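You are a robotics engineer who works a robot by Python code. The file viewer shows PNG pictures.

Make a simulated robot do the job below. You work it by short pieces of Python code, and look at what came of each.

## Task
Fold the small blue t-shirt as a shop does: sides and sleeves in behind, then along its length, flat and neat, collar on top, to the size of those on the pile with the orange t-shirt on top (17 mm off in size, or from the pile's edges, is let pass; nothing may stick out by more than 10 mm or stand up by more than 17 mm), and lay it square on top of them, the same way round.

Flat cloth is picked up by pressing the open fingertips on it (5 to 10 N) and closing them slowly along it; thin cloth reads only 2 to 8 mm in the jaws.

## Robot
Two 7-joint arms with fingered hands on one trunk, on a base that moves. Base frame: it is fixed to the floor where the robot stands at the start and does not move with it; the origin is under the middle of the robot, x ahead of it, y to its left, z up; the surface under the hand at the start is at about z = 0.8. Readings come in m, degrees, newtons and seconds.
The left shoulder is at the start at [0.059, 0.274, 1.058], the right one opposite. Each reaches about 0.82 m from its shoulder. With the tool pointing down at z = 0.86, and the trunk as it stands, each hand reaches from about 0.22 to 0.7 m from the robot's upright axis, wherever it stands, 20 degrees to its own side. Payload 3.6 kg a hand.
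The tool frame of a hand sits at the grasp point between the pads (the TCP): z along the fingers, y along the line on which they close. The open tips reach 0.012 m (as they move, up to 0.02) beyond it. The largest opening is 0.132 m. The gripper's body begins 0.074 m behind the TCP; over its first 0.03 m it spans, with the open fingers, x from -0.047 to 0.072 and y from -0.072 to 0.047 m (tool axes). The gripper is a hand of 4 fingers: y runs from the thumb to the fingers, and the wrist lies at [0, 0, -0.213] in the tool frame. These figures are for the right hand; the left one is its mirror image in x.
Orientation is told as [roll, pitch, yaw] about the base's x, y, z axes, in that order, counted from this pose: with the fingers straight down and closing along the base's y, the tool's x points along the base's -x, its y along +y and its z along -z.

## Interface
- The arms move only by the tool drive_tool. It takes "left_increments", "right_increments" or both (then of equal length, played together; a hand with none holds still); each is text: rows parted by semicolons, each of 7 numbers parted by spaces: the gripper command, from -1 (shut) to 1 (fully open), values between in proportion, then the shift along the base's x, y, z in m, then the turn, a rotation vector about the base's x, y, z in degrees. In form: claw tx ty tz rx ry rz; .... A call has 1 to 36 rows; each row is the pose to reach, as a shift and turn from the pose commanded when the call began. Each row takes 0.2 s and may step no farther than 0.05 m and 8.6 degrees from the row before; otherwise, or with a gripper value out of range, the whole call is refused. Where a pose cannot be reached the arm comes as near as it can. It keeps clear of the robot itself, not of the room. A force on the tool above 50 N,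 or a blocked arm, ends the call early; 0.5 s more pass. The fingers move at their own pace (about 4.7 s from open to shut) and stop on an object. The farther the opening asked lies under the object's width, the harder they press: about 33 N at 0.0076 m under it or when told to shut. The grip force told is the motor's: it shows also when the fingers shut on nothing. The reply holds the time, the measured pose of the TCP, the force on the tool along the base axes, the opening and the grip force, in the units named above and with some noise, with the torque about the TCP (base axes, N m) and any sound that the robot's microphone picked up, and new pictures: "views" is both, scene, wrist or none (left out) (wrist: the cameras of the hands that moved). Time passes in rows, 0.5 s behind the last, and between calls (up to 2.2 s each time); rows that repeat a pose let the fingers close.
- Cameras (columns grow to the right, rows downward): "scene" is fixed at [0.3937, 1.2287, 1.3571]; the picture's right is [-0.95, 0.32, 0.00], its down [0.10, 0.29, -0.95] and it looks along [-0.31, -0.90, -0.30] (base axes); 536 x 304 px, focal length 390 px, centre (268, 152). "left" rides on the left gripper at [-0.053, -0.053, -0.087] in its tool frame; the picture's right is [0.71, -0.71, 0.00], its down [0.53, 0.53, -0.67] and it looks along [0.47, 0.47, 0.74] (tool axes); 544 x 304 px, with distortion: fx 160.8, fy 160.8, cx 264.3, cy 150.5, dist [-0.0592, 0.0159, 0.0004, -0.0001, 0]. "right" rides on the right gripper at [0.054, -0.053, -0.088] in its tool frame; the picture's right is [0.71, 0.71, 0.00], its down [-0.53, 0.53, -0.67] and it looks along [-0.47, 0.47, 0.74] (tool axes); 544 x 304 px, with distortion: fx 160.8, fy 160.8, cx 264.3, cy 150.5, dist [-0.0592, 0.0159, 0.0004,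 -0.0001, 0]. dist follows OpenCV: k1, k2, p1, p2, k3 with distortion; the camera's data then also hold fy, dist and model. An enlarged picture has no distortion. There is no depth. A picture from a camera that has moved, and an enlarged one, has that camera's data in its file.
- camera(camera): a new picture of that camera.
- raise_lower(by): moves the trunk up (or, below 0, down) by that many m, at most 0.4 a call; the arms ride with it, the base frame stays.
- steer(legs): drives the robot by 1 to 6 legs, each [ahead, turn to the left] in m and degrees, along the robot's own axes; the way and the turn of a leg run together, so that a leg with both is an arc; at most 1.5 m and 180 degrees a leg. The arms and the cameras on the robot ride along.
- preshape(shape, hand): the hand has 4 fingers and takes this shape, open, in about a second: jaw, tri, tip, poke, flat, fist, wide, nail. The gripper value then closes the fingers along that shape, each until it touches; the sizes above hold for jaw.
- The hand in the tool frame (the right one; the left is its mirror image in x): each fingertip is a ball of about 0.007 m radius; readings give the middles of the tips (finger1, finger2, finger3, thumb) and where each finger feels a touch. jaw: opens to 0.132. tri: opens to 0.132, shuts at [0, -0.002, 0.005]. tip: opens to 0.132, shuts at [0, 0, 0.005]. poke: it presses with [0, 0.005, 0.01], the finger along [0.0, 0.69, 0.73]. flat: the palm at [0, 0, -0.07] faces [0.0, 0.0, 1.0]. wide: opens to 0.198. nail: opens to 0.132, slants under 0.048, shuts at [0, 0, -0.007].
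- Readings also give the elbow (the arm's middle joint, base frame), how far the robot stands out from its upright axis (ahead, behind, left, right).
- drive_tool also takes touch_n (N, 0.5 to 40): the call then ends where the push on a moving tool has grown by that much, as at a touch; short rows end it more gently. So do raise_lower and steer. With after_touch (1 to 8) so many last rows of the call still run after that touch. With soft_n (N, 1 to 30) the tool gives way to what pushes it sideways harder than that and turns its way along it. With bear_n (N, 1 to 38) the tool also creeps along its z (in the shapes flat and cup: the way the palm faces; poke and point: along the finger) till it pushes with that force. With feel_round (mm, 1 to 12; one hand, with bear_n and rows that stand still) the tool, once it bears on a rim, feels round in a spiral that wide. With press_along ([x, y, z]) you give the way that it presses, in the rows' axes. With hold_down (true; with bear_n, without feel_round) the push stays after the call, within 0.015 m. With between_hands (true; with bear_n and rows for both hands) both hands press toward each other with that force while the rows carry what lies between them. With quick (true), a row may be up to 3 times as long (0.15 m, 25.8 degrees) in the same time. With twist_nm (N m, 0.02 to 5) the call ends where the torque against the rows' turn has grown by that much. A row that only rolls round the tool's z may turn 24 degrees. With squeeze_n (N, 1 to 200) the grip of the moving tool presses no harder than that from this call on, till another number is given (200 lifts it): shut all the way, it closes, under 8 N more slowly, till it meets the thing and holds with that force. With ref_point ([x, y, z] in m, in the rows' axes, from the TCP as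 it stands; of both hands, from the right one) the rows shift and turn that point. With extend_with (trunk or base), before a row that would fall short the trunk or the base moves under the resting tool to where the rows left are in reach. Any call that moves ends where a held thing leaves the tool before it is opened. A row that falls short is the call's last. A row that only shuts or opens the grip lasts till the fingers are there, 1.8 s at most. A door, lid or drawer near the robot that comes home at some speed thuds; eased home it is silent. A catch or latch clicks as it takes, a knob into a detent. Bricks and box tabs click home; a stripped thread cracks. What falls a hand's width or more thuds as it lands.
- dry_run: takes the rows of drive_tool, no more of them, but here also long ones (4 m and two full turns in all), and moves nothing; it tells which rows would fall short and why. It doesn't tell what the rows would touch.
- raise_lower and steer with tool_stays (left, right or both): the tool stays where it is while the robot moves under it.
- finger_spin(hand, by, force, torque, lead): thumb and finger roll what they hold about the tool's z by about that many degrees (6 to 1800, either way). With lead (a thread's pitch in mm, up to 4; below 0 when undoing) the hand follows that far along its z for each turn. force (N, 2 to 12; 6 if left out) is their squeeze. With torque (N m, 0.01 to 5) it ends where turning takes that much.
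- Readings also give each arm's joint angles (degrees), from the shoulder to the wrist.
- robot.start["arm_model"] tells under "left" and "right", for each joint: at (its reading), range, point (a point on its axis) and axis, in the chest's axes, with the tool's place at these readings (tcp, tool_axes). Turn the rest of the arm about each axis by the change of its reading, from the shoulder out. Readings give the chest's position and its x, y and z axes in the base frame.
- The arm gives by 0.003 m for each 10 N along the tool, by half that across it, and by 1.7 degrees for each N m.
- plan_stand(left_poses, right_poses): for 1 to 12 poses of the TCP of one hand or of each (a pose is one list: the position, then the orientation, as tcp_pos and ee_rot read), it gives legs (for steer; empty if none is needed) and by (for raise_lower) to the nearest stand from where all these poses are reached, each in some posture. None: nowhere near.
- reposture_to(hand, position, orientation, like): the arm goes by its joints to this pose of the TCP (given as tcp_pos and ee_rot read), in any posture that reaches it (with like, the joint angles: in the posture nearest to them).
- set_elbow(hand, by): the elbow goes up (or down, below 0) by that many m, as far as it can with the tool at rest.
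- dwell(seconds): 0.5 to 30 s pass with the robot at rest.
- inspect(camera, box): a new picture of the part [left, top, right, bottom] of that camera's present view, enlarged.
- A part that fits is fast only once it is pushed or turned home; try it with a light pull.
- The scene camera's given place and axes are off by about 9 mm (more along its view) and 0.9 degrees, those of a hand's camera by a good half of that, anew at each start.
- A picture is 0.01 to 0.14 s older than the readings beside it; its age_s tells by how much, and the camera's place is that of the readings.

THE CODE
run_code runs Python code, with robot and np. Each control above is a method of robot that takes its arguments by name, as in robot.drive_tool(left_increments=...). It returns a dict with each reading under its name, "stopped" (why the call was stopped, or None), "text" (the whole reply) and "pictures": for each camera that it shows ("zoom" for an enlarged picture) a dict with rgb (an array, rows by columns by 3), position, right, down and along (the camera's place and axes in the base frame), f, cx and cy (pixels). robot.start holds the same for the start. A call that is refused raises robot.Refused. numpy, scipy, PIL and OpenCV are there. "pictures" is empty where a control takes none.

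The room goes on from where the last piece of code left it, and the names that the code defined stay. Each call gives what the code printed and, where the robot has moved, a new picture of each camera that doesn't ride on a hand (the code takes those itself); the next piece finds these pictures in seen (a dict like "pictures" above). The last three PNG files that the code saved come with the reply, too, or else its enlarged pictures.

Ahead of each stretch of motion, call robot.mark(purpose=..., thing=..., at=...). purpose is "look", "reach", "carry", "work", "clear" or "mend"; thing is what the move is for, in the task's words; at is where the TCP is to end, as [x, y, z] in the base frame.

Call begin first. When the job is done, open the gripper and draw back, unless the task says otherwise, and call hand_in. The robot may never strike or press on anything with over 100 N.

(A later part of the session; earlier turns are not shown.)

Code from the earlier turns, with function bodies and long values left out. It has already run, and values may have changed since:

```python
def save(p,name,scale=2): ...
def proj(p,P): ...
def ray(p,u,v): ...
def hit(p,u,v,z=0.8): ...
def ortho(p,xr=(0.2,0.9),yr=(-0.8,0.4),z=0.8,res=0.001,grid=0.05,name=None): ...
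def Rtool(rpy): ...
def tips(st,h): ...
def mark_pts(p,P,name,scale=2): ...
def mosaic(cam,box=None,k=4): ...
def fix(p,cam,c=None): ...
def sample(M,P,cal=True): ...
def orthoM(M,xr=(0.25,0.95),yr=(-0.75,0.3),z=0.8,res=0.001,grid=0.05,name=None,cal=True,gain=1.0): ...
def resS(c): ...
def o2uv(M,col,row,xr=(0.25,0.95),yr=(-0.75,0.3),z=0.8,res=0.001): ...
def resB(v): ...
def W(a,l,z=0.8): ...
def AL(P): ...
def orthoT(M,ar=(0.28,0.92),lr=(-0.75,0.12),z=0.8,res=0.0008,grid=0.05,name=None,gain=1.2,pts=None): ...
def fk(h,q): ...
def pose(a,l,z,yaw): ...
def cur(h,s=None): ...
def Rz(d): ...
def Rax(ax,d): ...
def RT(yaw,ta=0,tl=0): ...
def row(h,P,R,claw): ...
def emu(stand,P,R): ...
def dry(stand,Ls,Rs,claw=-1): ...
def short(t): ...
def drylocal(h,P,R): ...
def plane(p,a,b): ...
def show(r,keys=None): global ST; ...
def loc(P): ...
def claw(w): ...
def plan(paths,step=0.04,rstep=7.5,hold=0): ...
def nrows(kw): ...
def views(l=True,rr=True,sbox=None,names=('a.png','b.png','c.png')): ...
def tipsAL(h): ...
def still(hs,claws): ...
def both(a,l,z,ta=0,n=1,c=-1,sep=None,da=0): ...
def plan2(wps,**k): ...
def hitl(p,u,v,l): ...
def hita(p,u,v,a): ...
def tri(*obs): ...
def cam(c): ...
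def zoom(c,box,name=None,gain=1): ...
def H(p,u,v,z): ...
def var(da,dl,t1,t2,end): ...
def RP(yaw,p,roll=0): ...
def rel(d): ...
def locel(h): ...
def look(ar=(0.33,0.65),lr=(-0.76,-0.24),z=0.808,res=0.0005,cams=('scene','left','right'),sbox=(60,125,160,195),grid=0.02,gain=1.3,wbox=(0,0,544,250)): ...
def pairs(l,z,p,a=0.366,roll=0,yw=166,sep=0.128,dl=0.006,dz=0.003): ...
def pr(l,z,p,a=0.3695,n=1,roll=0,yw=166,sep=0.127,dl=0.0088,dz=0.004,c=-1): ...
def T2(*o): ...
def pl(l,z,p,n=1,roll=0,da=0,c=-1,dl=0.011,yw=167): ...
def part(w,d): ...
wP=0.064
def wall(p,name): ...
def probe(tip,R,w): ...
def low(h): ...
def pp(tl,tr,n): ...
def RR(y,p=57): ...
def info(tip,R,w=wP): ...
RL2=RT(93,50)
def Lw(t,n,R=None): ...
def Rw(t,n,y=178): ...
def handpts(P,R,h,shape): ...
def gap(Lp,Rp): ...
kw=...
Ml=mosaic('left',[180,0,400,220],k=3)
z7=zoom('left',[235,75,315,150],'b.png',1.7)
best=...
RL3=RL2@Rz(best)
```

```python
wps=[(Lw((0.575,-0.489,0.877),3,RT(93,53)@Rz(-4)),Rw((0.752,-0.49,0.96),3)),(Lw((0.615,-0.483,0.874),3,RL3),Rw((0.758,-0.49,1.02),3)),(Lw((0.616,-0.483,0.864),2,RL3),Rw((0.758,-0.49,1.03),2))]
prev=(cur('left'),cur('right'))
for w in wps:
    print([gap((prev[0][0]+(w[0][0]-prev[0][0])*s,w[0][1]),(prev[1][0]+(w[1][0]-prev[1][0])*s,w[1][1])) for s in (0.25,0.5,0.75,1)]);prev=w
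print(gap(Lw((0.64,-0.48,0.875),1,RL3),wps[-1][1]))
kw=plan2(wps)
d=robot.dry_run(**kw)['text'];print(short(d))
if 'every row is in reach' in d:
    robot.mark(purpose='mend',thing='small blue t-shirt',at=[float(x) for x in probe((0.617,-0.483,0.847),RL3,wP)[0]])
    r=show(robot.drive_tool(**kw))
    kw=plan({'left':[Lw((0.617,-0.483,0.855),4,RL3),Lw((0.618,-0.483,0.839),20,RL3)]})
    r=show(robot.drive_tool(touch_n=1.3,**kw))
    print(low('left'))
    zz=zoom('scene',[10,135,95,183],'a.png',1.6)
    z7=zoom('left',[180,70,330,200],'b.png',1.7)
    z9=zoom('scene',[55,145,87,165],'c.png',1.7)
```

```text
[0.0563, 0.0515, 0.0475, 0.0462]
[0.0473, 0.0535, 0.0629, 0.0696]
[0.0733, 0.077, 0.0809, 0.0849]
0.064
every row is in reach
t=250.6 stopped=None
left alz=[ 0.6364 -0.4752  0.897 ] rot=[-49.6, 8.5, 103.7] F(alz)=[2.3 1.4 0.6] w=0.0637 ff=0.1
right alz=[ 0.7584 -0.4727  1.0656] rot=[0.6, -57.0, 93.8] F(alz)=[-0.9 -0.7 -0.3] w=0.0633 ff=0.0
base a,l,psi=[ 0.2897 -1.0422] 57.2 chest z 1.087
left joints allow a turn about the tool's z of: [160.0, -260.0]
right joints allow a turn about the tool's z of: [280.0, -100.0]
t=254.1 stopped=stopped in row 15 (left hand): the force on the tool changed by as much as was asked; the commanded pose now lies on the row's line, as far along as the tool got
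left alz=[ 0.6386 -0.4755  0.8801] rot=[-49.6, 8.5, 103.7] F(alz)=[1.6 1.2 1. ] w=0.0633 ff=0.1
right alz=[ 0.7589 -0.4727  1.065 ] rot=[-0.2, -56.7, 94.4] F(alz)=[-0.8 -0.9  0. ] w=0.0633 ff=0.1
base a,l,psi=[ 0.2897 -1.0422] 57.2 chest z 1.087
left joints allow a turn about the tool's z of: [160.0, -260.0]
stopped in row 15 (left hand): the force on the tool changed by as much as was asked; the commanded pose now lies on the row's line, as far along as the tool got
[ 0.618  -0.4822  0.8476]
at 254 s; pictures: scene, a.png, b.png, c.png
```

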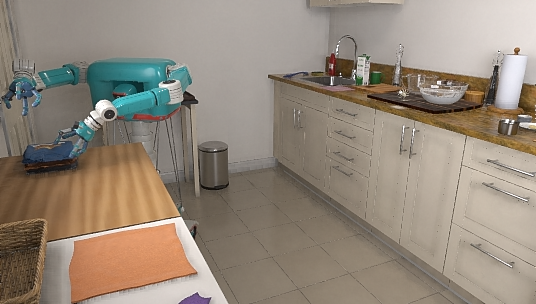

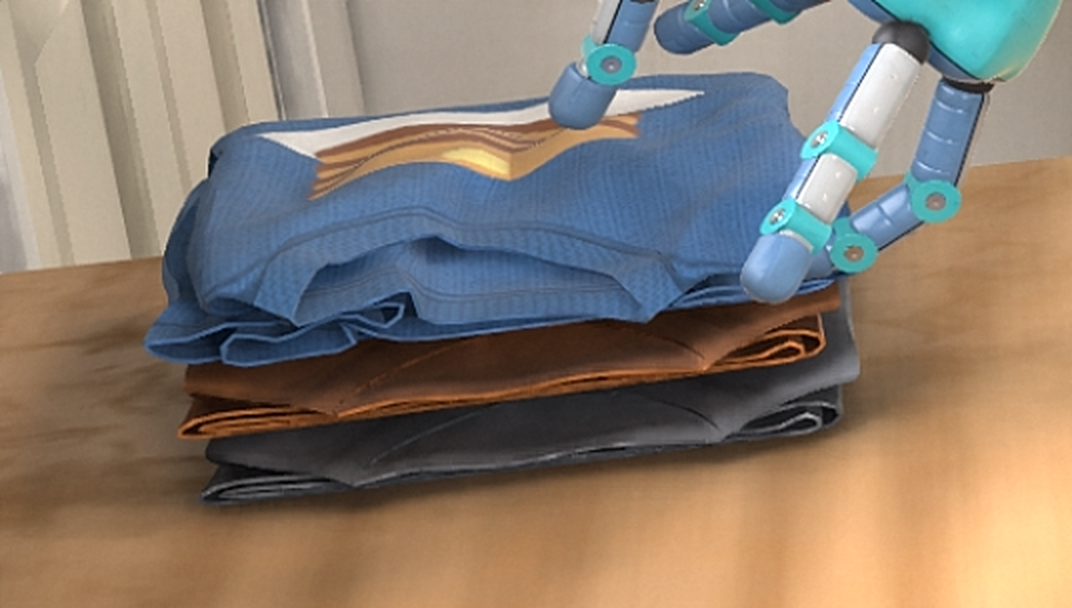

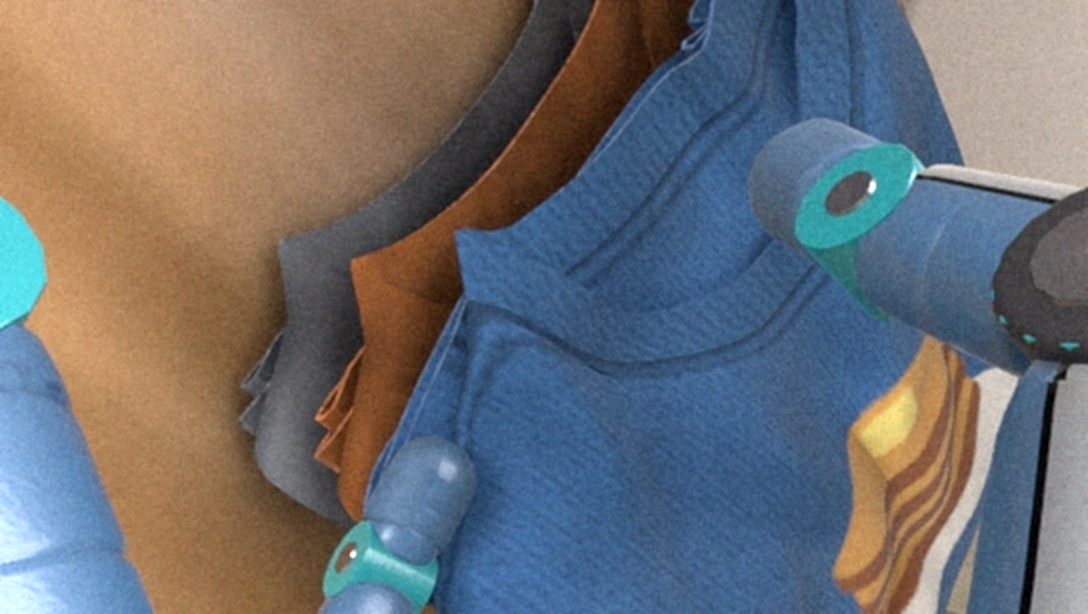

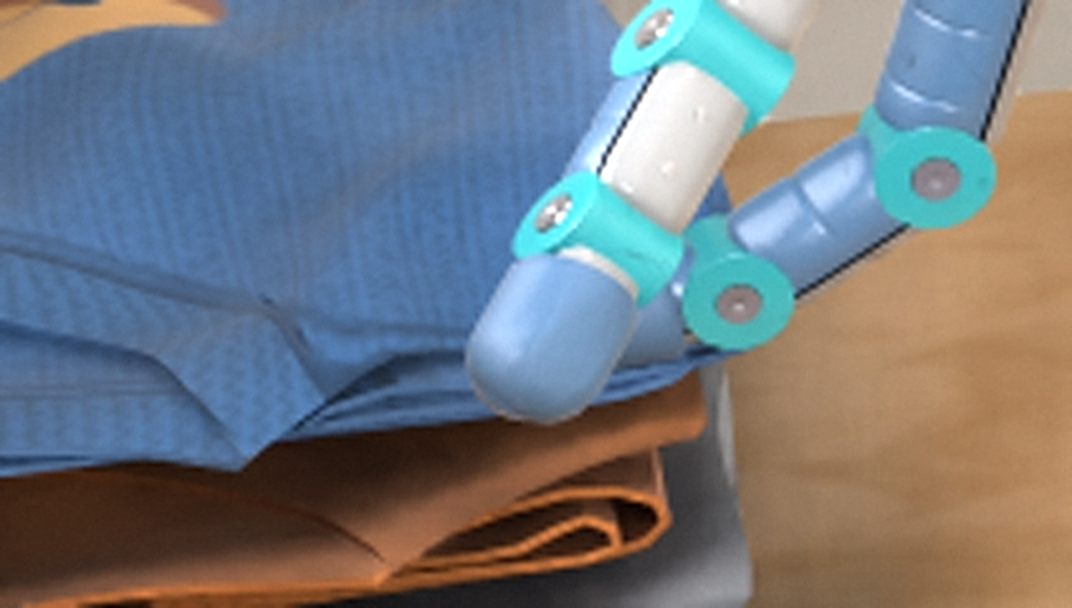

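```python
kw=plan({'left':[Lw((0.619,-0.482,0.8462),1,RL3),Lw((0.634,-0.480,0.8458),5,RL3)]},hold=2)
robot.mark(purpose='mend',thing='small blue t-shirt',at=[float(x) for x in probe((0.634,-0.480,0.8458),RL3,wP)[0]])
r=show(robot.drive_tool(**kw))
print(low('left'),r.get('left_mean force'))
zz=zoom('scene',[10,135,95,183],'a.png',1.6)
z7=zoom('left',[180,70,330,200],'b.png',1.7)
z9=zoom('scene',[55,145,87,165],'c.png',1.7)
```

```text
t=256.0 stopped=None
left alz=[ 0.6544 -0.4734  0.8787] rot=[-49.0, 8.3, 103.8] F(alz)=[0.9 0.6 2.2] w=0.0633 ff=0.1
right alz=[ 0.7587 -0.4728  1.0652] rot=[-0.2, -56.7, 94.4] F(alz)=[-1.  -0.7 -0.1] w=0.0633 ff=0.1
base a,l,psi=[ 0.2897 -1.0422] 57.2 chest z 1.087
left joints allow a turn about the tool's z of: [160.0, -250.0]
[ 0.6328 -0.4813  0.8469] [0.7, 0.89, 2.31]
at 257 s; pictures: scene, a.png, b.png, c.png
```

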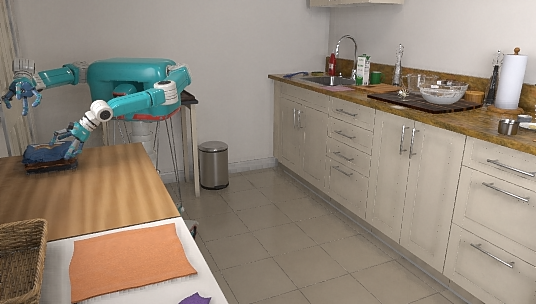

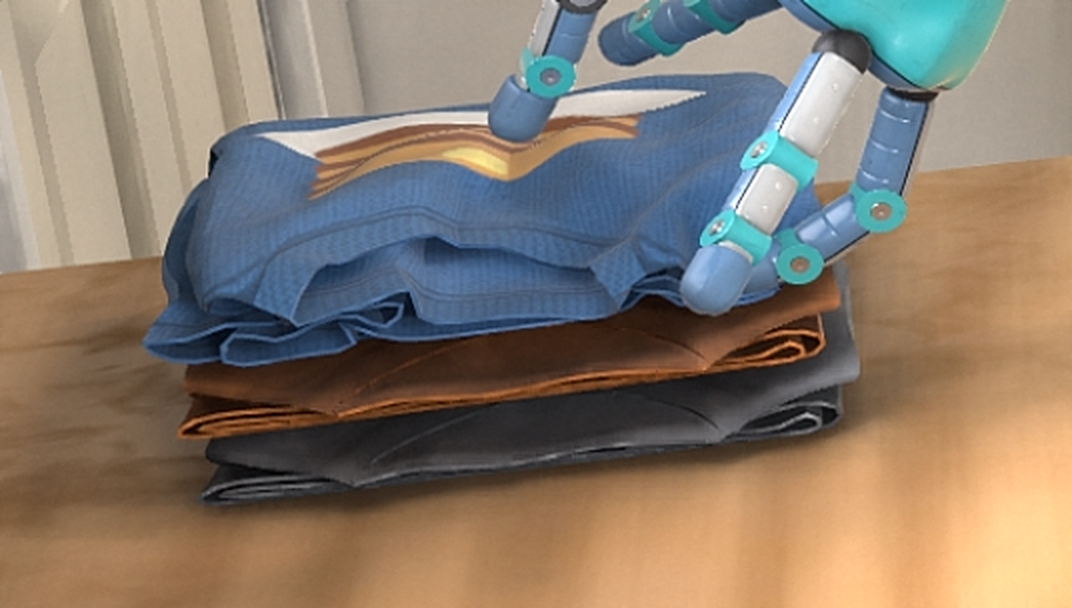

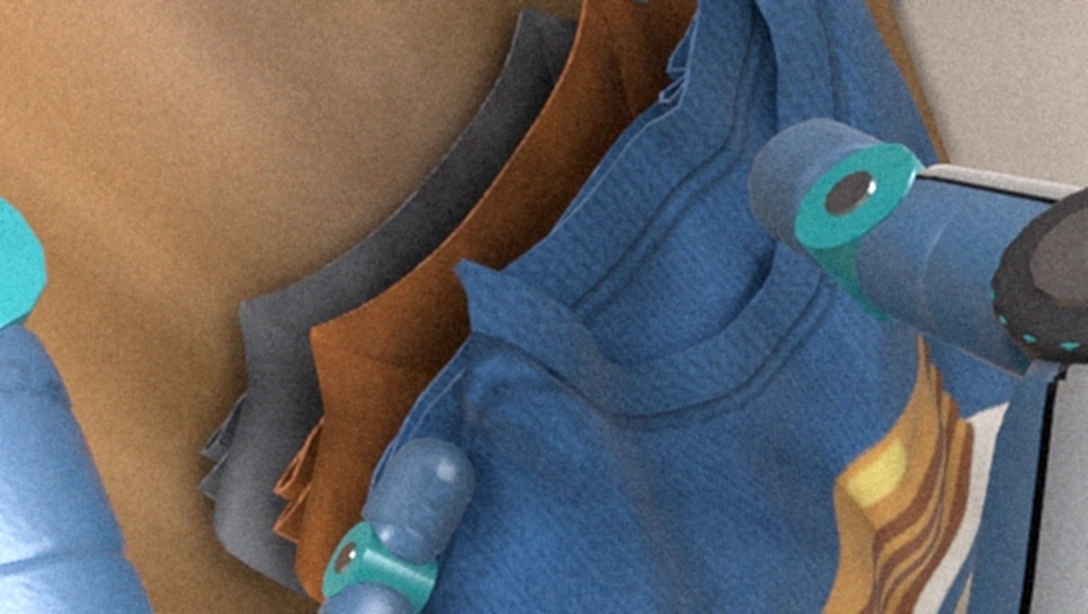

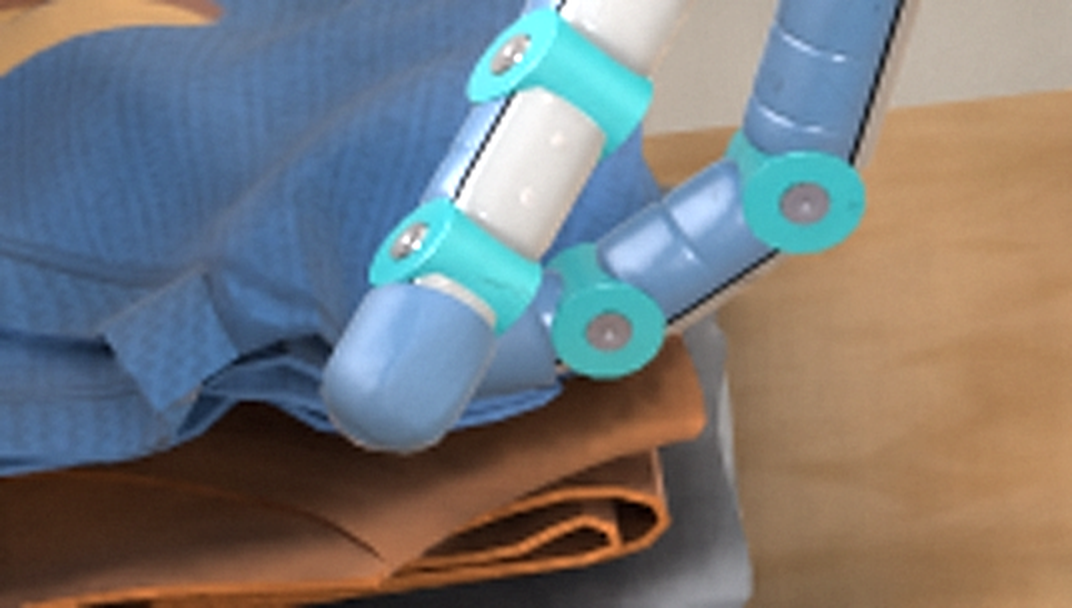

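```python
kw=plan({'left':[Lw((0.634,-0.480,0.856),3,RL3),Lw((0.628,-0.480,0.882),3,RL3),Lw((0.60,-0.49,0.925),4,RL2)]})
robot.mark(purpose='clear',thing='small blue t-shirt',at=[float(x) for x in probe((0.60,-0.49,0.925),RL2,wP)[0]])
print(gap(Lw((0.60,-0.49,0.925),4,RL2),cur('right')))
r=show(robot.drive_tool(**kw))
zz=zoom('scene',[10,135,95,183],'a.png',1.6)
Ml=mosaic('left',[120,0,420,260],k=3)
orthoT(Ml,ar=(0.56,0.84),lr=(-0.72,-0.40),z=0.855,res=0.0004,grid=0.02,gain=1.6,name='b.png')
z9=zoom('scene',[55,145,87,165],'c.png',1.7)
```

```text
0.0372
t=259.4 stopped=None
left alz=[ 0.6214 -0.4873  0.9575] rot=[-50.0, 2.2, 98.3] F(alz)=[2.  0.8 0.2] w=0.0637 ff=0.0
right alz=[ 0.759  -0.4727  1.0649] rot=[-0.2, -56.7, 94.4] F(alz)=[-0.9 -0.5 -0.5] w=0.0633 ff=0.0
base a,l,psi=[ 0.2897 -1.0422] 57.2 chest z 1.087
left joints allow a turn about the tool's z of: [160.0, -260.0]
at 259 s; pictures: scene, a.png, b.png, c.png
```

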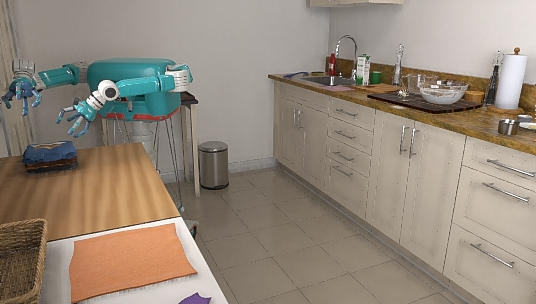

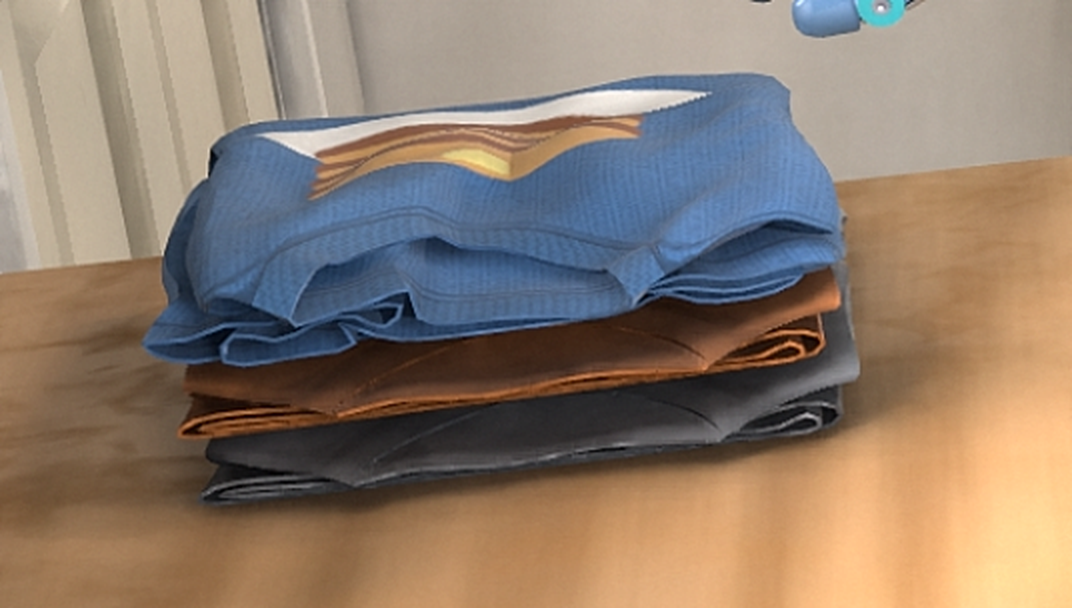

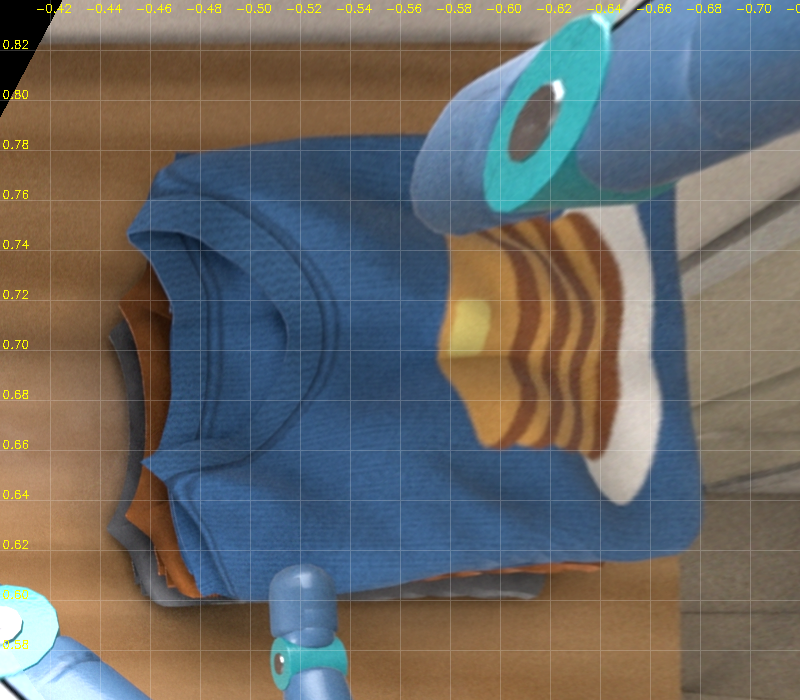

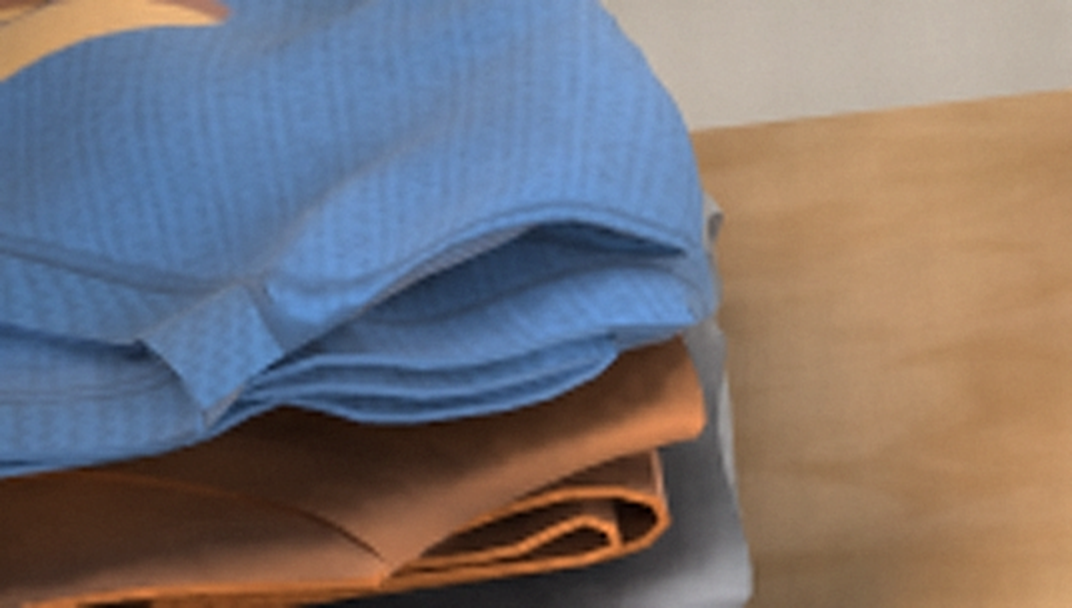

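```python
wps=[(Lw((0.565,-0.495,0.935),3),Rw((0.761,-0.492,0.98),3)),(Lw((0.535,-0.50,0.94),3),Rw((0.764,-0.494,0.92),3)),(Lw((0.53,-0.50,0.94),3),Rw((0.765,-0.495,0.885),3))]
prev=(cur('left'),cur('right'))
for w in wps:
    print([gap((prev[0][0]+(w[0][0]-prev[0][0])*s,w[0][1]),(prev[1][0]+(w[1][0]-prev[1][0])*s,w[1][1])) for s in (0.25,0.5,0.75,1)]);prev=w
kw=plan2(wps,hold=2)
d=robot.dry_run(**kw)['text'];print(short(d))
if 'every row is in reach' in d:
    robot.mark(purpose='mend',thing='small blue t-shirt',at=[float(x) for x in probe((0.765,-0.495,0.86),RR(178),wP)[0]])
    r=show(robot.drive_tool(**kw));print(r.get('right_mean force'))
    z=zoom('scene',[15,148,50,168],'a.png',1.7)
    z2=zoom('right',[280,0,480,150],'b.png',2.4)
    print(AL(z2['position']))
```

```text
[0.0341, 0.036, 0.0428, 0.0533]
[0.0591, 0.0645, 0.0732, 0.0843]
[0.0883, 0.0929, 0.0979, 0.1034]
every row is in reach
t=261.7 stopped=None
left alz=[ 0.5516 -0.4983  0.9728] rot=[-50.1, 2.2, 98.3] F(alz)=[2.6 0.6 0.4] w=0.0637 ff=0.1
right alz=[ 0.7648 -0.4778  0.9199] rot=[-0.1, -56.9, 94.6] F(alz)=[-0.7 -0.5  0. ] w=0.0633 ff=0.1
base a,l,psi=[ 0.2897 -1.0422] 57.2 chest z 1.087
left joints allow a turn about the tool's z of: [170.0, -280.0]
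right joints allow a turn about the tool's z of: [260.0, -310.0]
[-0.49, -0.46, -0.05]
[ 0.81617105 -0.58220089  0.92464919]
at 262 s; pictures: scene, a.png, b.png
```

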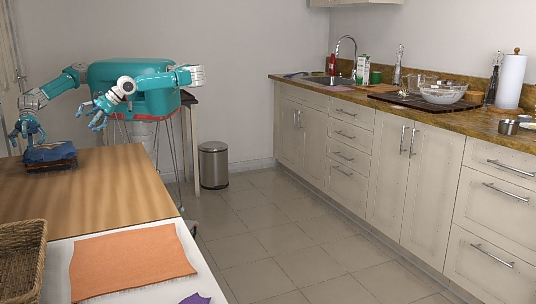

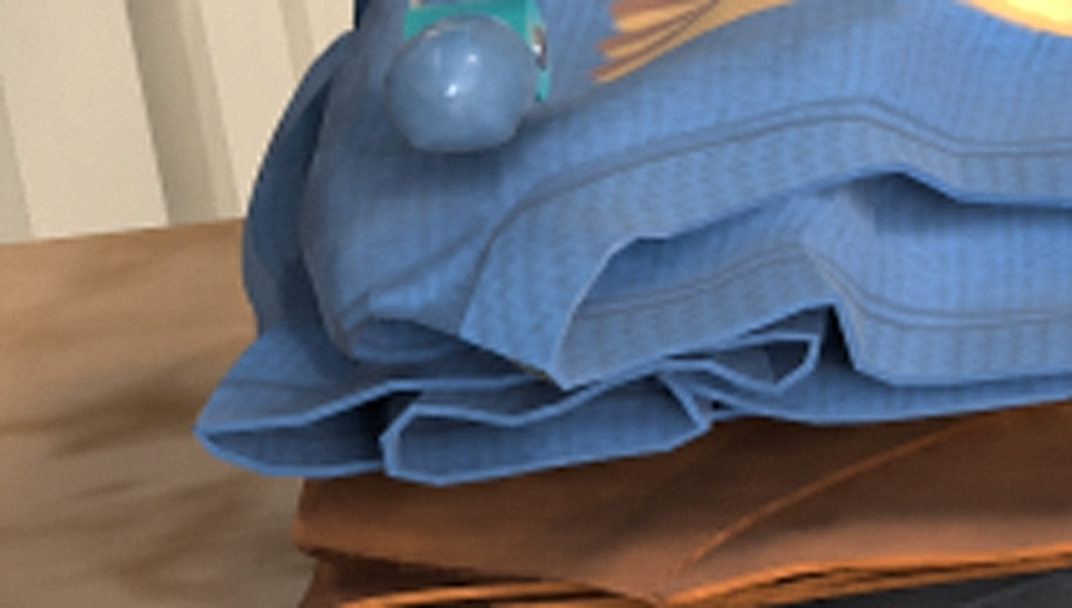

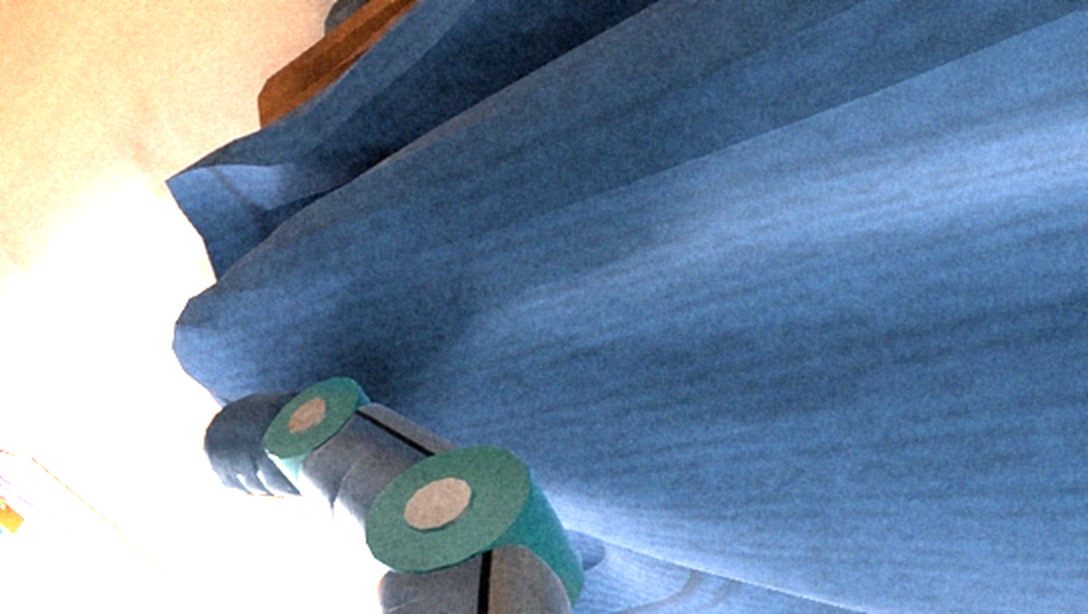

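```python
print('hem corner',T2((z,195,432),(z2,167,181)))
print('orange lower corner',T2((z,280,635),(z2,260,97)))
print('shoulder',T2((z,338,335),(z2,176,340)),T2((z,352,358),(z2,185,303)))
print('hem notch',T2((z,262,328),(z2,300,140)))
print('finger',hitl(z,460/2,85/2,low('right')[1]).round(4),low('right'))
for l in(-0.47,-0.48,-0.5,-0.52):print(l,hitl(z,302/2,225/2,l).round(4))
```

```text
hem corner (array([ 0.7937, -0.4712,  0.8524]), [0.0027, 0.0027])
orange lower corner (array([ 0.7885, -0.4675,  0.8259]), [0.0027, 0.0027])
shoulder (array([ 0.7734, -0.4612,  0.8655]), [0.001, 0.001]) (array([ 0.7752, -0.4643,  0.8609]), [0.0033, 0.0033])
hem notch (array([ 0.7889, -0.503 ,  0.8551]), [0.0024, 0.0024])
finger [ 0.7589 -0.4942  0.8867] [ 0.7642 -0.4942  0.884 ]
-0.47 [ 0.7751 -0.47    0.8778]
-0.48 [ 0.7766 -0.48    0.8749]
-0.5 [ 0.7796 -0.5     0.8692]
-0.52 [ 0.7825 -0.52    0.8635]
at 262 s; pictures: none, as the robot has not moved
```

```python
robot.mark(purpose='mend',thing='small blue t-shirt',at=[float(x) for x in probe((0.773,-0.487,0.862),RR(178),wP)[0]])
kw=plan({'right':[Rw((0.762,-0.487,0.874),3),Rw((0.762,-0.487,0.852),26)]})
r=show(robot.drive_tool(touch_n=1.0,**kw))
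t=low('right');print(t)
kw=plan({'right':[Rw((float(t[0])+0.011,-0.487,float(t[2])-0.0008),5)]},hold=2)
r=show(robot.drive_tool(**kw));print(low('right'),r.get('right_mean force'))
zz=zoom('scene',[10,135,95,183],'a.png',1.6)
z=zoom('scene',[15,148,50,168],'b.png',1.7)
z2=zoom('right',[280,0,480,150],'c.png',2.4)
```

```text
t=266.2 stopped=stopped in row 20 (right hand): the force on the tool changed by as much as was asked; the commanded pose now lies on the row's line, as far along as the tool got
left alz=[ 0.5518 -0.4984  0.9728] rot=[-50.1, 2.2, 98.3] F(alz)=[2.6 0.6 0.5] w=0.0637 ff=0.1
right alz=[ 0.7631 -0.4709  0.8969] rot=[0.0, -56.9, 94.6] F(alz)=[-0.8 -0.7  0.4] w=0.0637 ff=0.1
base a,l,psi=[ 0.2897 -1.0422] 57.2 chest z 1.087
right joints allow a turn about the tool's z of: [250.0, -310.0]
stopped in row 20 (right hand): the force on the tool changed by as much as was asked; the commanded pose now lies on the row's line, as far along as the tool got
[ 0.7625 -0.4875  0.8618]
t=267.8 stopped=None
left alz=[ 0.5518 -0.4984  0.9728] rot=[-50.1, 2.2, 98.3] F(alz)=[2.5 0.4 0.6] w=0.0637 ff=0.1
right alz=[ 0.7736 -0.4697  0.8966] rot=[0.1, -56.9, 94.5] F(alz)=[-0.8 -0.6  0.1] w=0.0633 ff=0.1
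base a,l,psi=[ 0.2897 -1.0422] 57.2 chest z 1.087
right joints allow a turn about the tool's z of: [270.0, -110.0]
[ 0.7726 -0.4867  0.861 ] [-0.7, -0.72, 0.3]
at 268 s; pictures: scene, a.png, b.png, c.png
```

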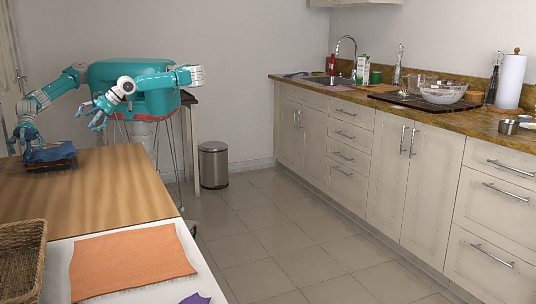

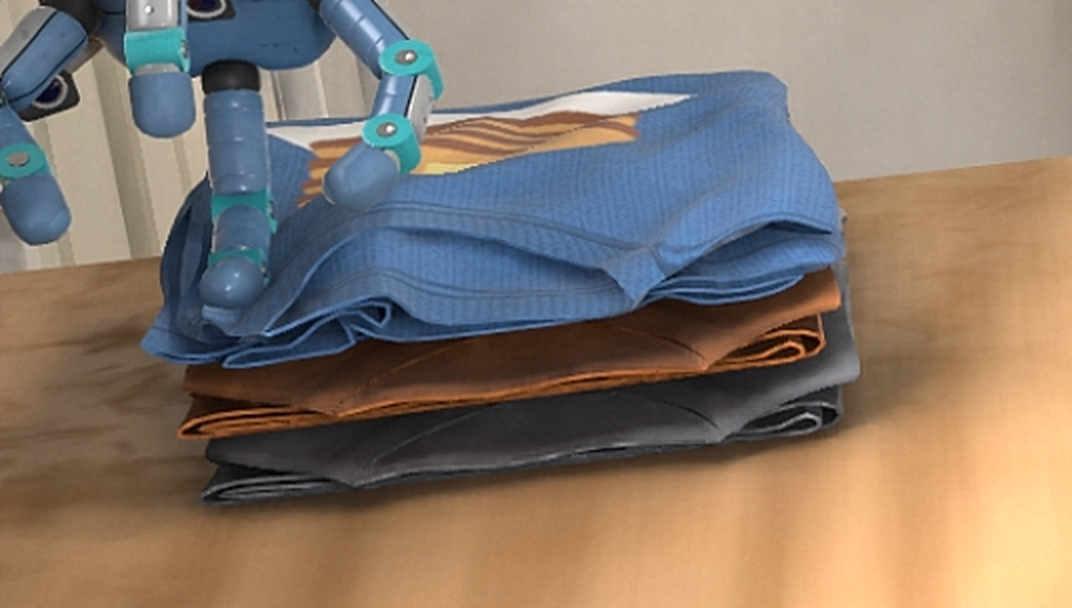

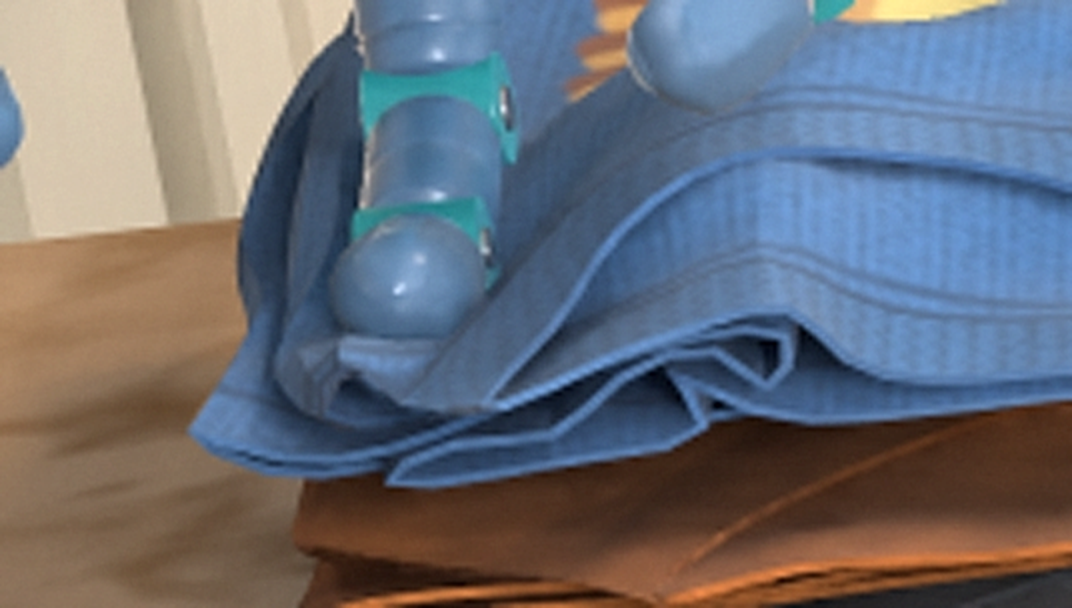

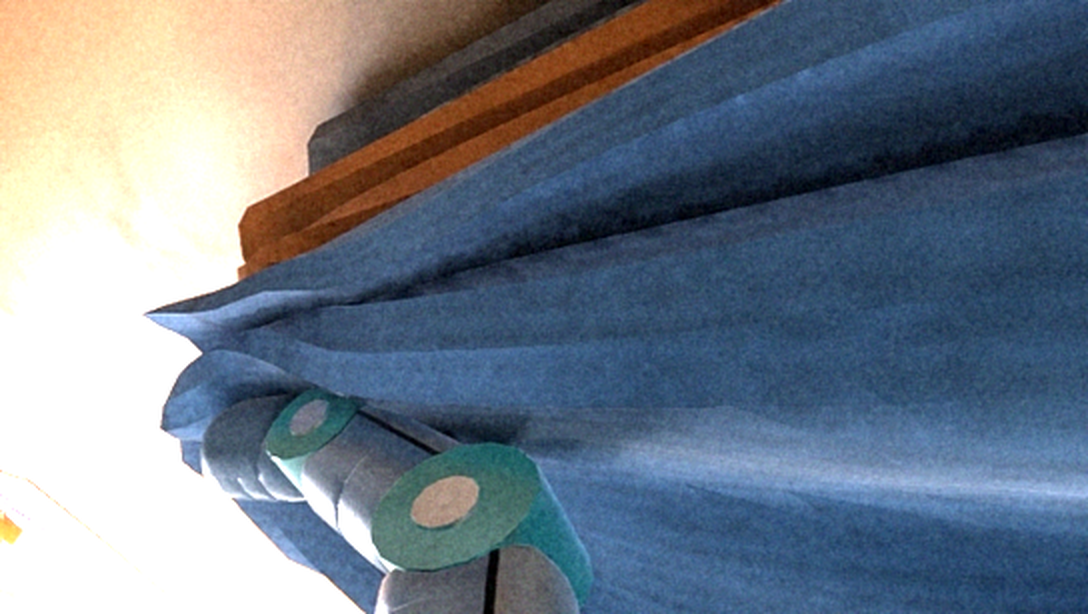

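```python
kw=plan({'right':[Rw((0.7755,-0.487,0.862),2),Rw((0.776,-0.487,0.876),3),Rw((0.772,-0.49,0.905),3)]})
robot.mark(purpose='clear',thing='small blue t-shirt',at=[float(x) for x in probe((0.772,-0.49,0.905),RR(178),wP)[0]])
r=show(robot.drive_tool(**kw))
zz=zoom('scene',[10,135,95,183],'a.png',1.6)
z=zoom('scene',[15,148,50,168],'b.png',1.7)
z2=zoom('right',[280,0,480,150],'c.png',2.4)
```

```text
t=270.4 stopped=None
left alz=[ 0.5518 -0.4983  0.9727] rot=[-50.1, 2.2, 98.3] F(alz)=[2.4 0.4 0.6] w=0.0637 ff=0.0
right alz=[ 0.7735 -0.4725  0.9401] rot=[-0.3, -57.3, 94.8] F(alz)=[-1.1 -0.5 -0.5] w=0.0633 ff=0.1
base a,l,psi=[ 0.2897 -1.0422] 57.2 chest z 1.087
right joints allow a turn about the tool's z of: [280.0, -110.0]
at 270 s; pictures: scene, a.png, b.png, c.png
```

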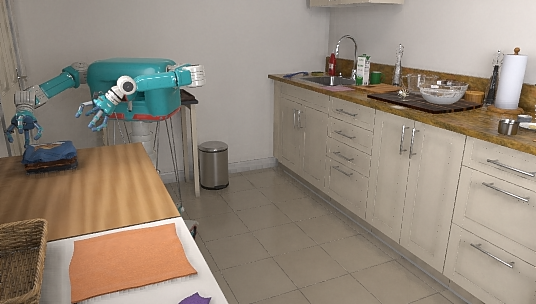

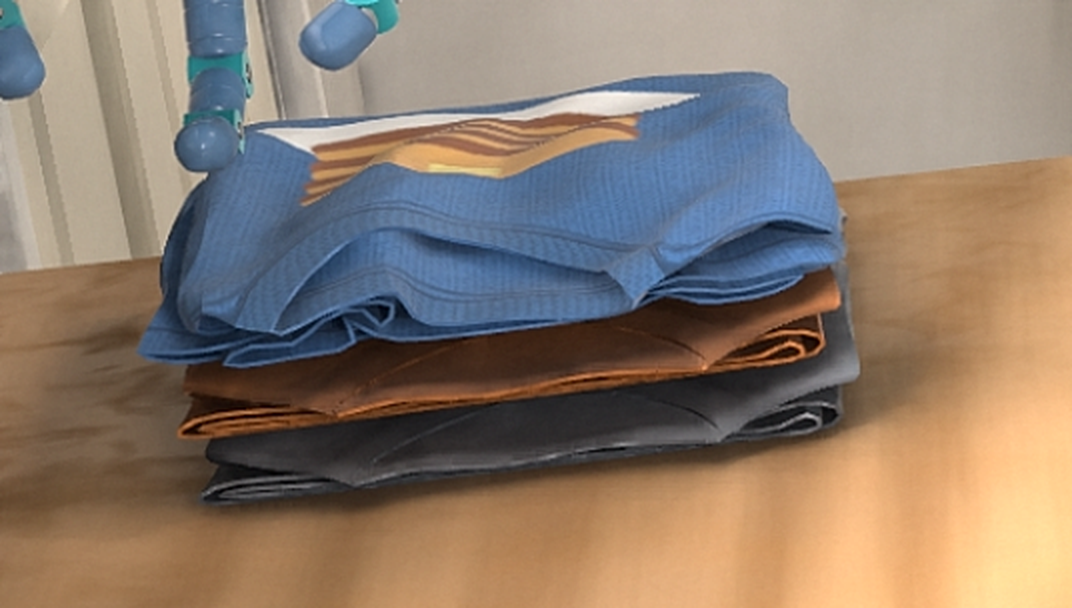

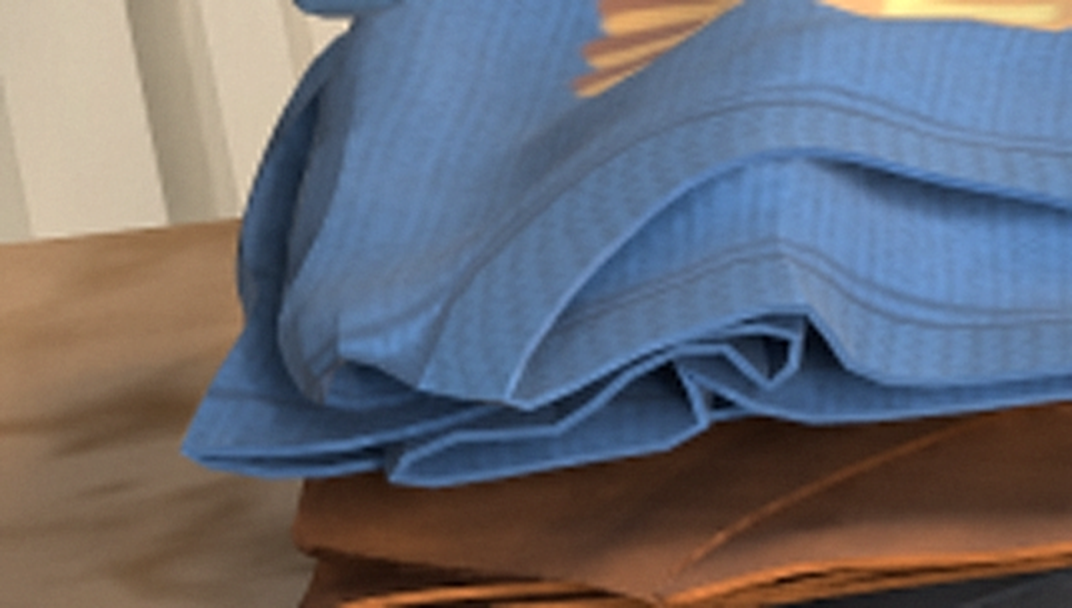

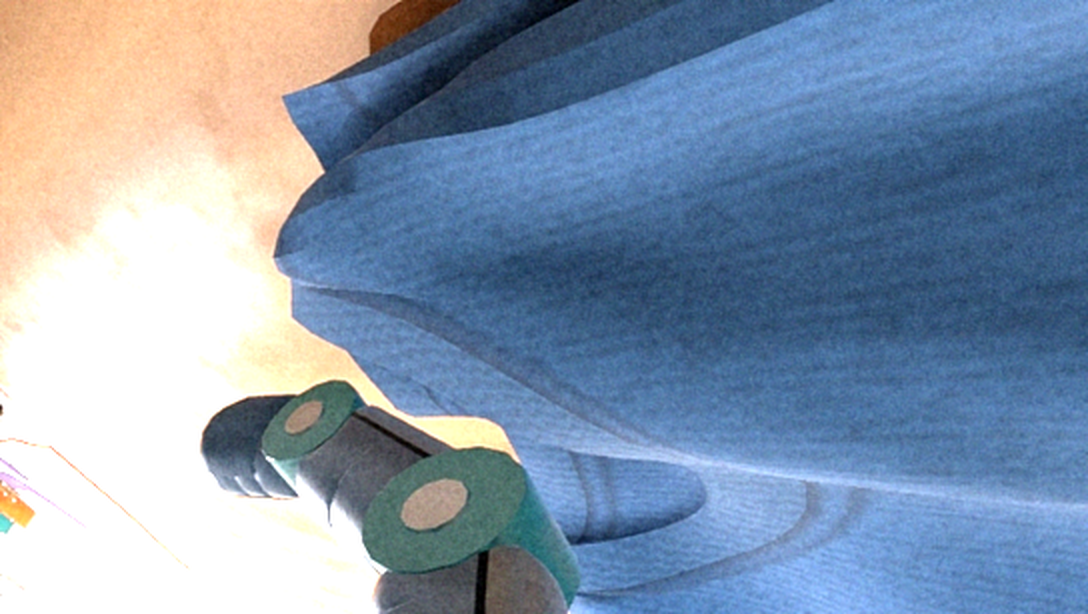

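```python
robot.mark(purpose='mend',thing='small blue t-shirt',at=[float(x) for x in probe((0.772,-0.484,0.856),RR(178),wP)[0]])
kw=plan({'right':[Rw((0.778,-0.485,0.876),4),Rw((0.778,-0.484,0.864),4),Rw((0.778,-0.484,0.844),20)]})
r=show(robot.drive_tool(touch_n=3.0,**kw))
t=low('right');print(t)
z=zoom('scene',[15,148,50,168],'a.png',1.7)
kw=plan({'right':[Rw((float(t[0])-0.007,-0.484,float(t[2])),4)]},hold=2)
r=show(robot.drive_tool(**kw));print(low('right'),r.get('right_mean force'))
z=zoom('scene',[15,148,50,168],'b.png',1.7)
z2=zoom('right',[280,0,480,150],'c.png',2.4)
```

```text
t=275.2 stopped=stopped in row 20 (right hand): the force on the tool changed by as much as was asked; the commanded pose now lies on the row's line, as far along as the tool got
left alz=[ 0.5517 -0.4985  0.9728] rot=[-50.1, 2.2, 98.3] F(alz)=[2.5 0.4 0.6] w=0.0637 ff=0.0
right alz=[ 0.7779 -0.4675  0.892 ] rot=[0.1, -56.9, 94.2] F(alz)=[-1.  -0.4  2. ] w=0.0633 ff=0.0
base a,l,psi=[ 0.2897 -1.0422] 57.2 chest z 1.087
right joints allow a turn about the tool's z of: [280.0, -100.0]
stopped in row 20 (right hand): the force on the tool changed by as much as was asked; the commanded pose now lies on the row's line, as far along as the tool got
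[ 0.7778 -0.4833  0.8569]
t=276.8 stopped=None
left alz=[ 0.5518 -0.4985  0.9729] rot=[-50.1, 2.2, 98.3] F(alz)=[2.6 0.4 0.5] w=0.0637 ff=0.1
right alz=[ 0.7728 -0.467   0.8914] rot=[-0.2, -56.8, 94.5] F(alz)=[ 1.2 -0.9  2.7] w=0.0633 ff=0.0
base a,l,psi=[ 0.2897 -1.0422] 57.2 chest z 1.087
right joints allow a turn about the tool's z of: [270.0, -100.0]
[ 0.7724 -0.484   0.8557] [1.28, -0.58, 2.73]
at 277 s; pictures: scene, a.png, b.png, c.png
```

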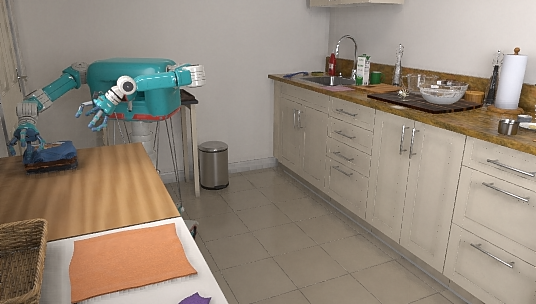

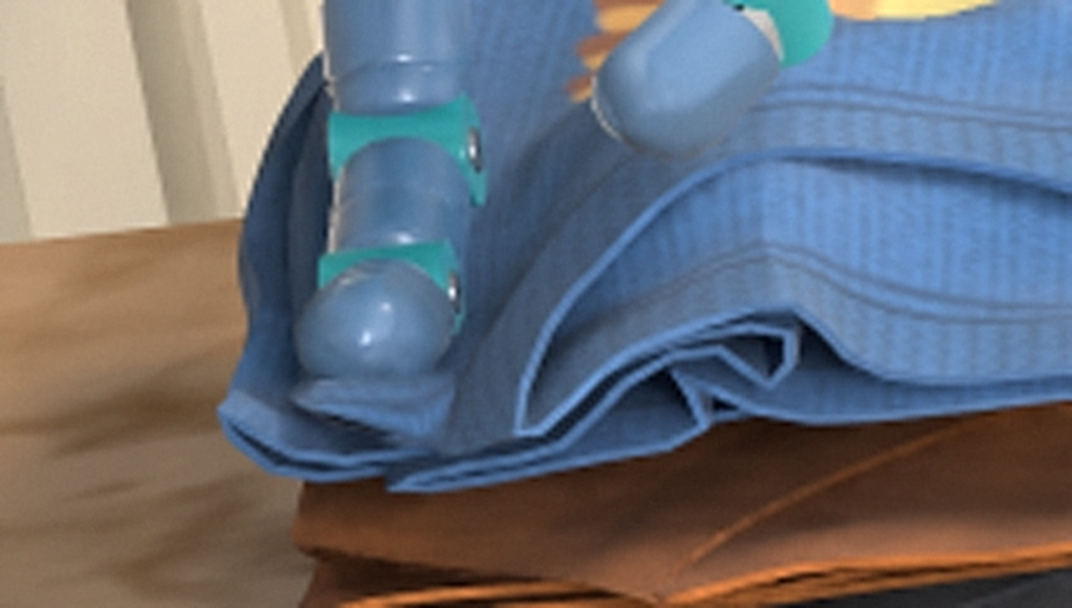

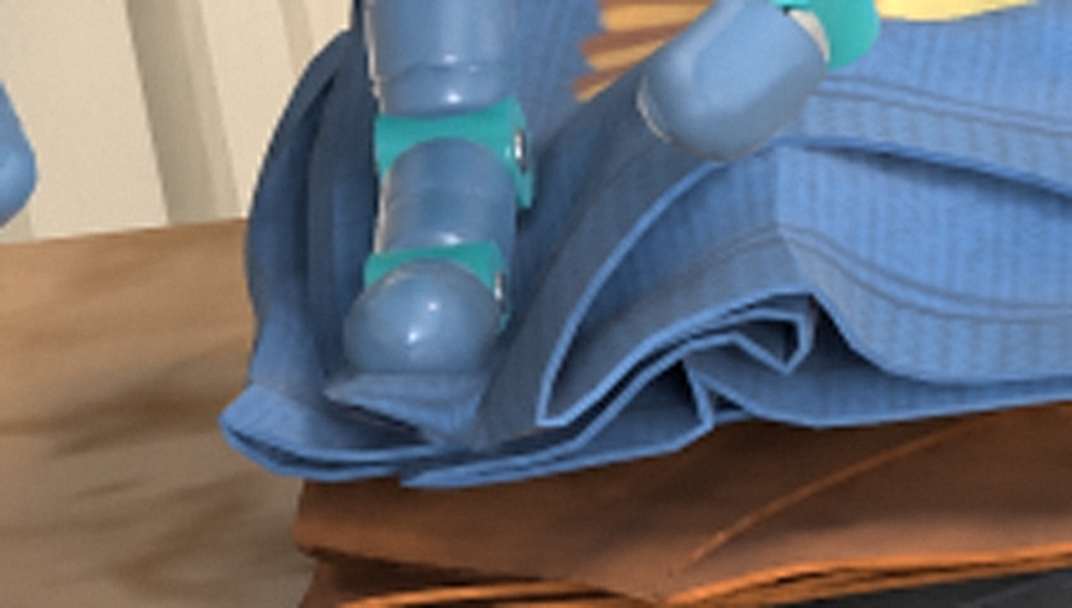

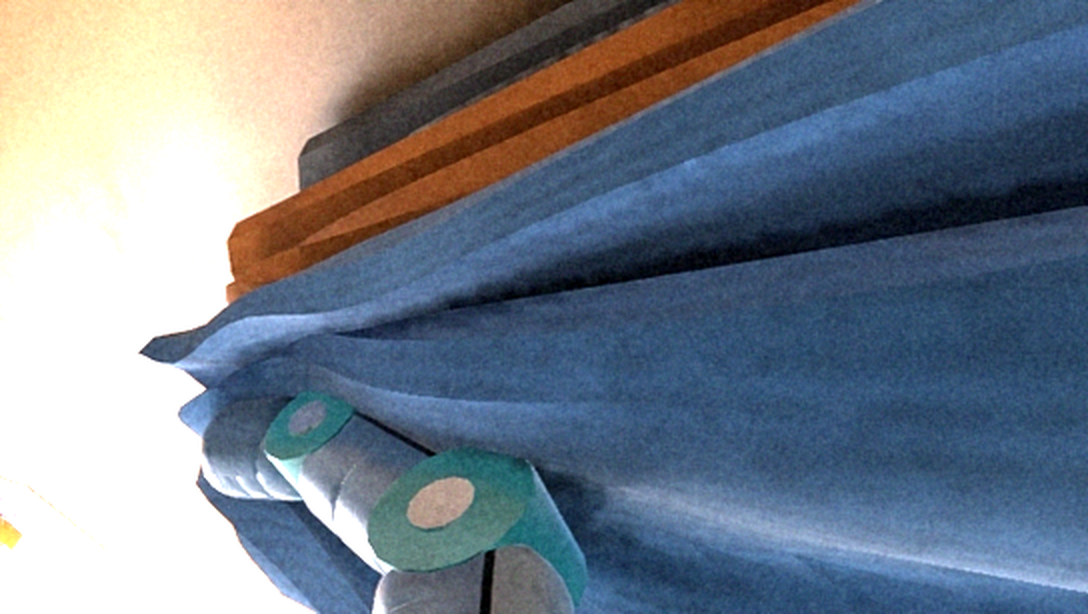

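```python
kw=plan({'right':[Rw((0.7725,-0.484,0.8595),2),Rw((0.7835,-0.484,0.8595),5),Rw((0.7845,-0.484,0.874),3),Rw((0.790,-0.482,0.889),2,176)]})
robot.mark(purpose='mend',thing='small blue t-shirt',at=[float(x) for x in probe((0.790,-0.482,0.889),RR(176),wP)[0]])
r=show(robot.drive_tool(**kw))
zz=zoom('scene',[10,135,95,183],'a.png',1.6)
z=zoom('scene',[15,148,50,168],'b.png',1.7)
z2=zoom('right',[280,0,480,150],'c.png',2.4)
```

```text
t=280.3 stopped=None
left alz=[ 0.5518 -0.4983  0.9728] rot=[-50.1, 2.2, 98.3] F(alz)=[2.5 0.3 0.5] w=0.0637 ff=0.0
right alz=[ 0.7902 -0.4645  0.9242] rot=[0.6, -57.3, 92.2] F(alz)=[-0.6 -0.4 -0.2] w=0.0633 ff=0.1
base a,l,psi=[ 0.2897 -1.0422] 57.2 chest z 1.087
right joints allow a turn about the tool's z of: [290.0, -100.0]
at 280 s; pictures: scene, a.png, b.png, c.png
```

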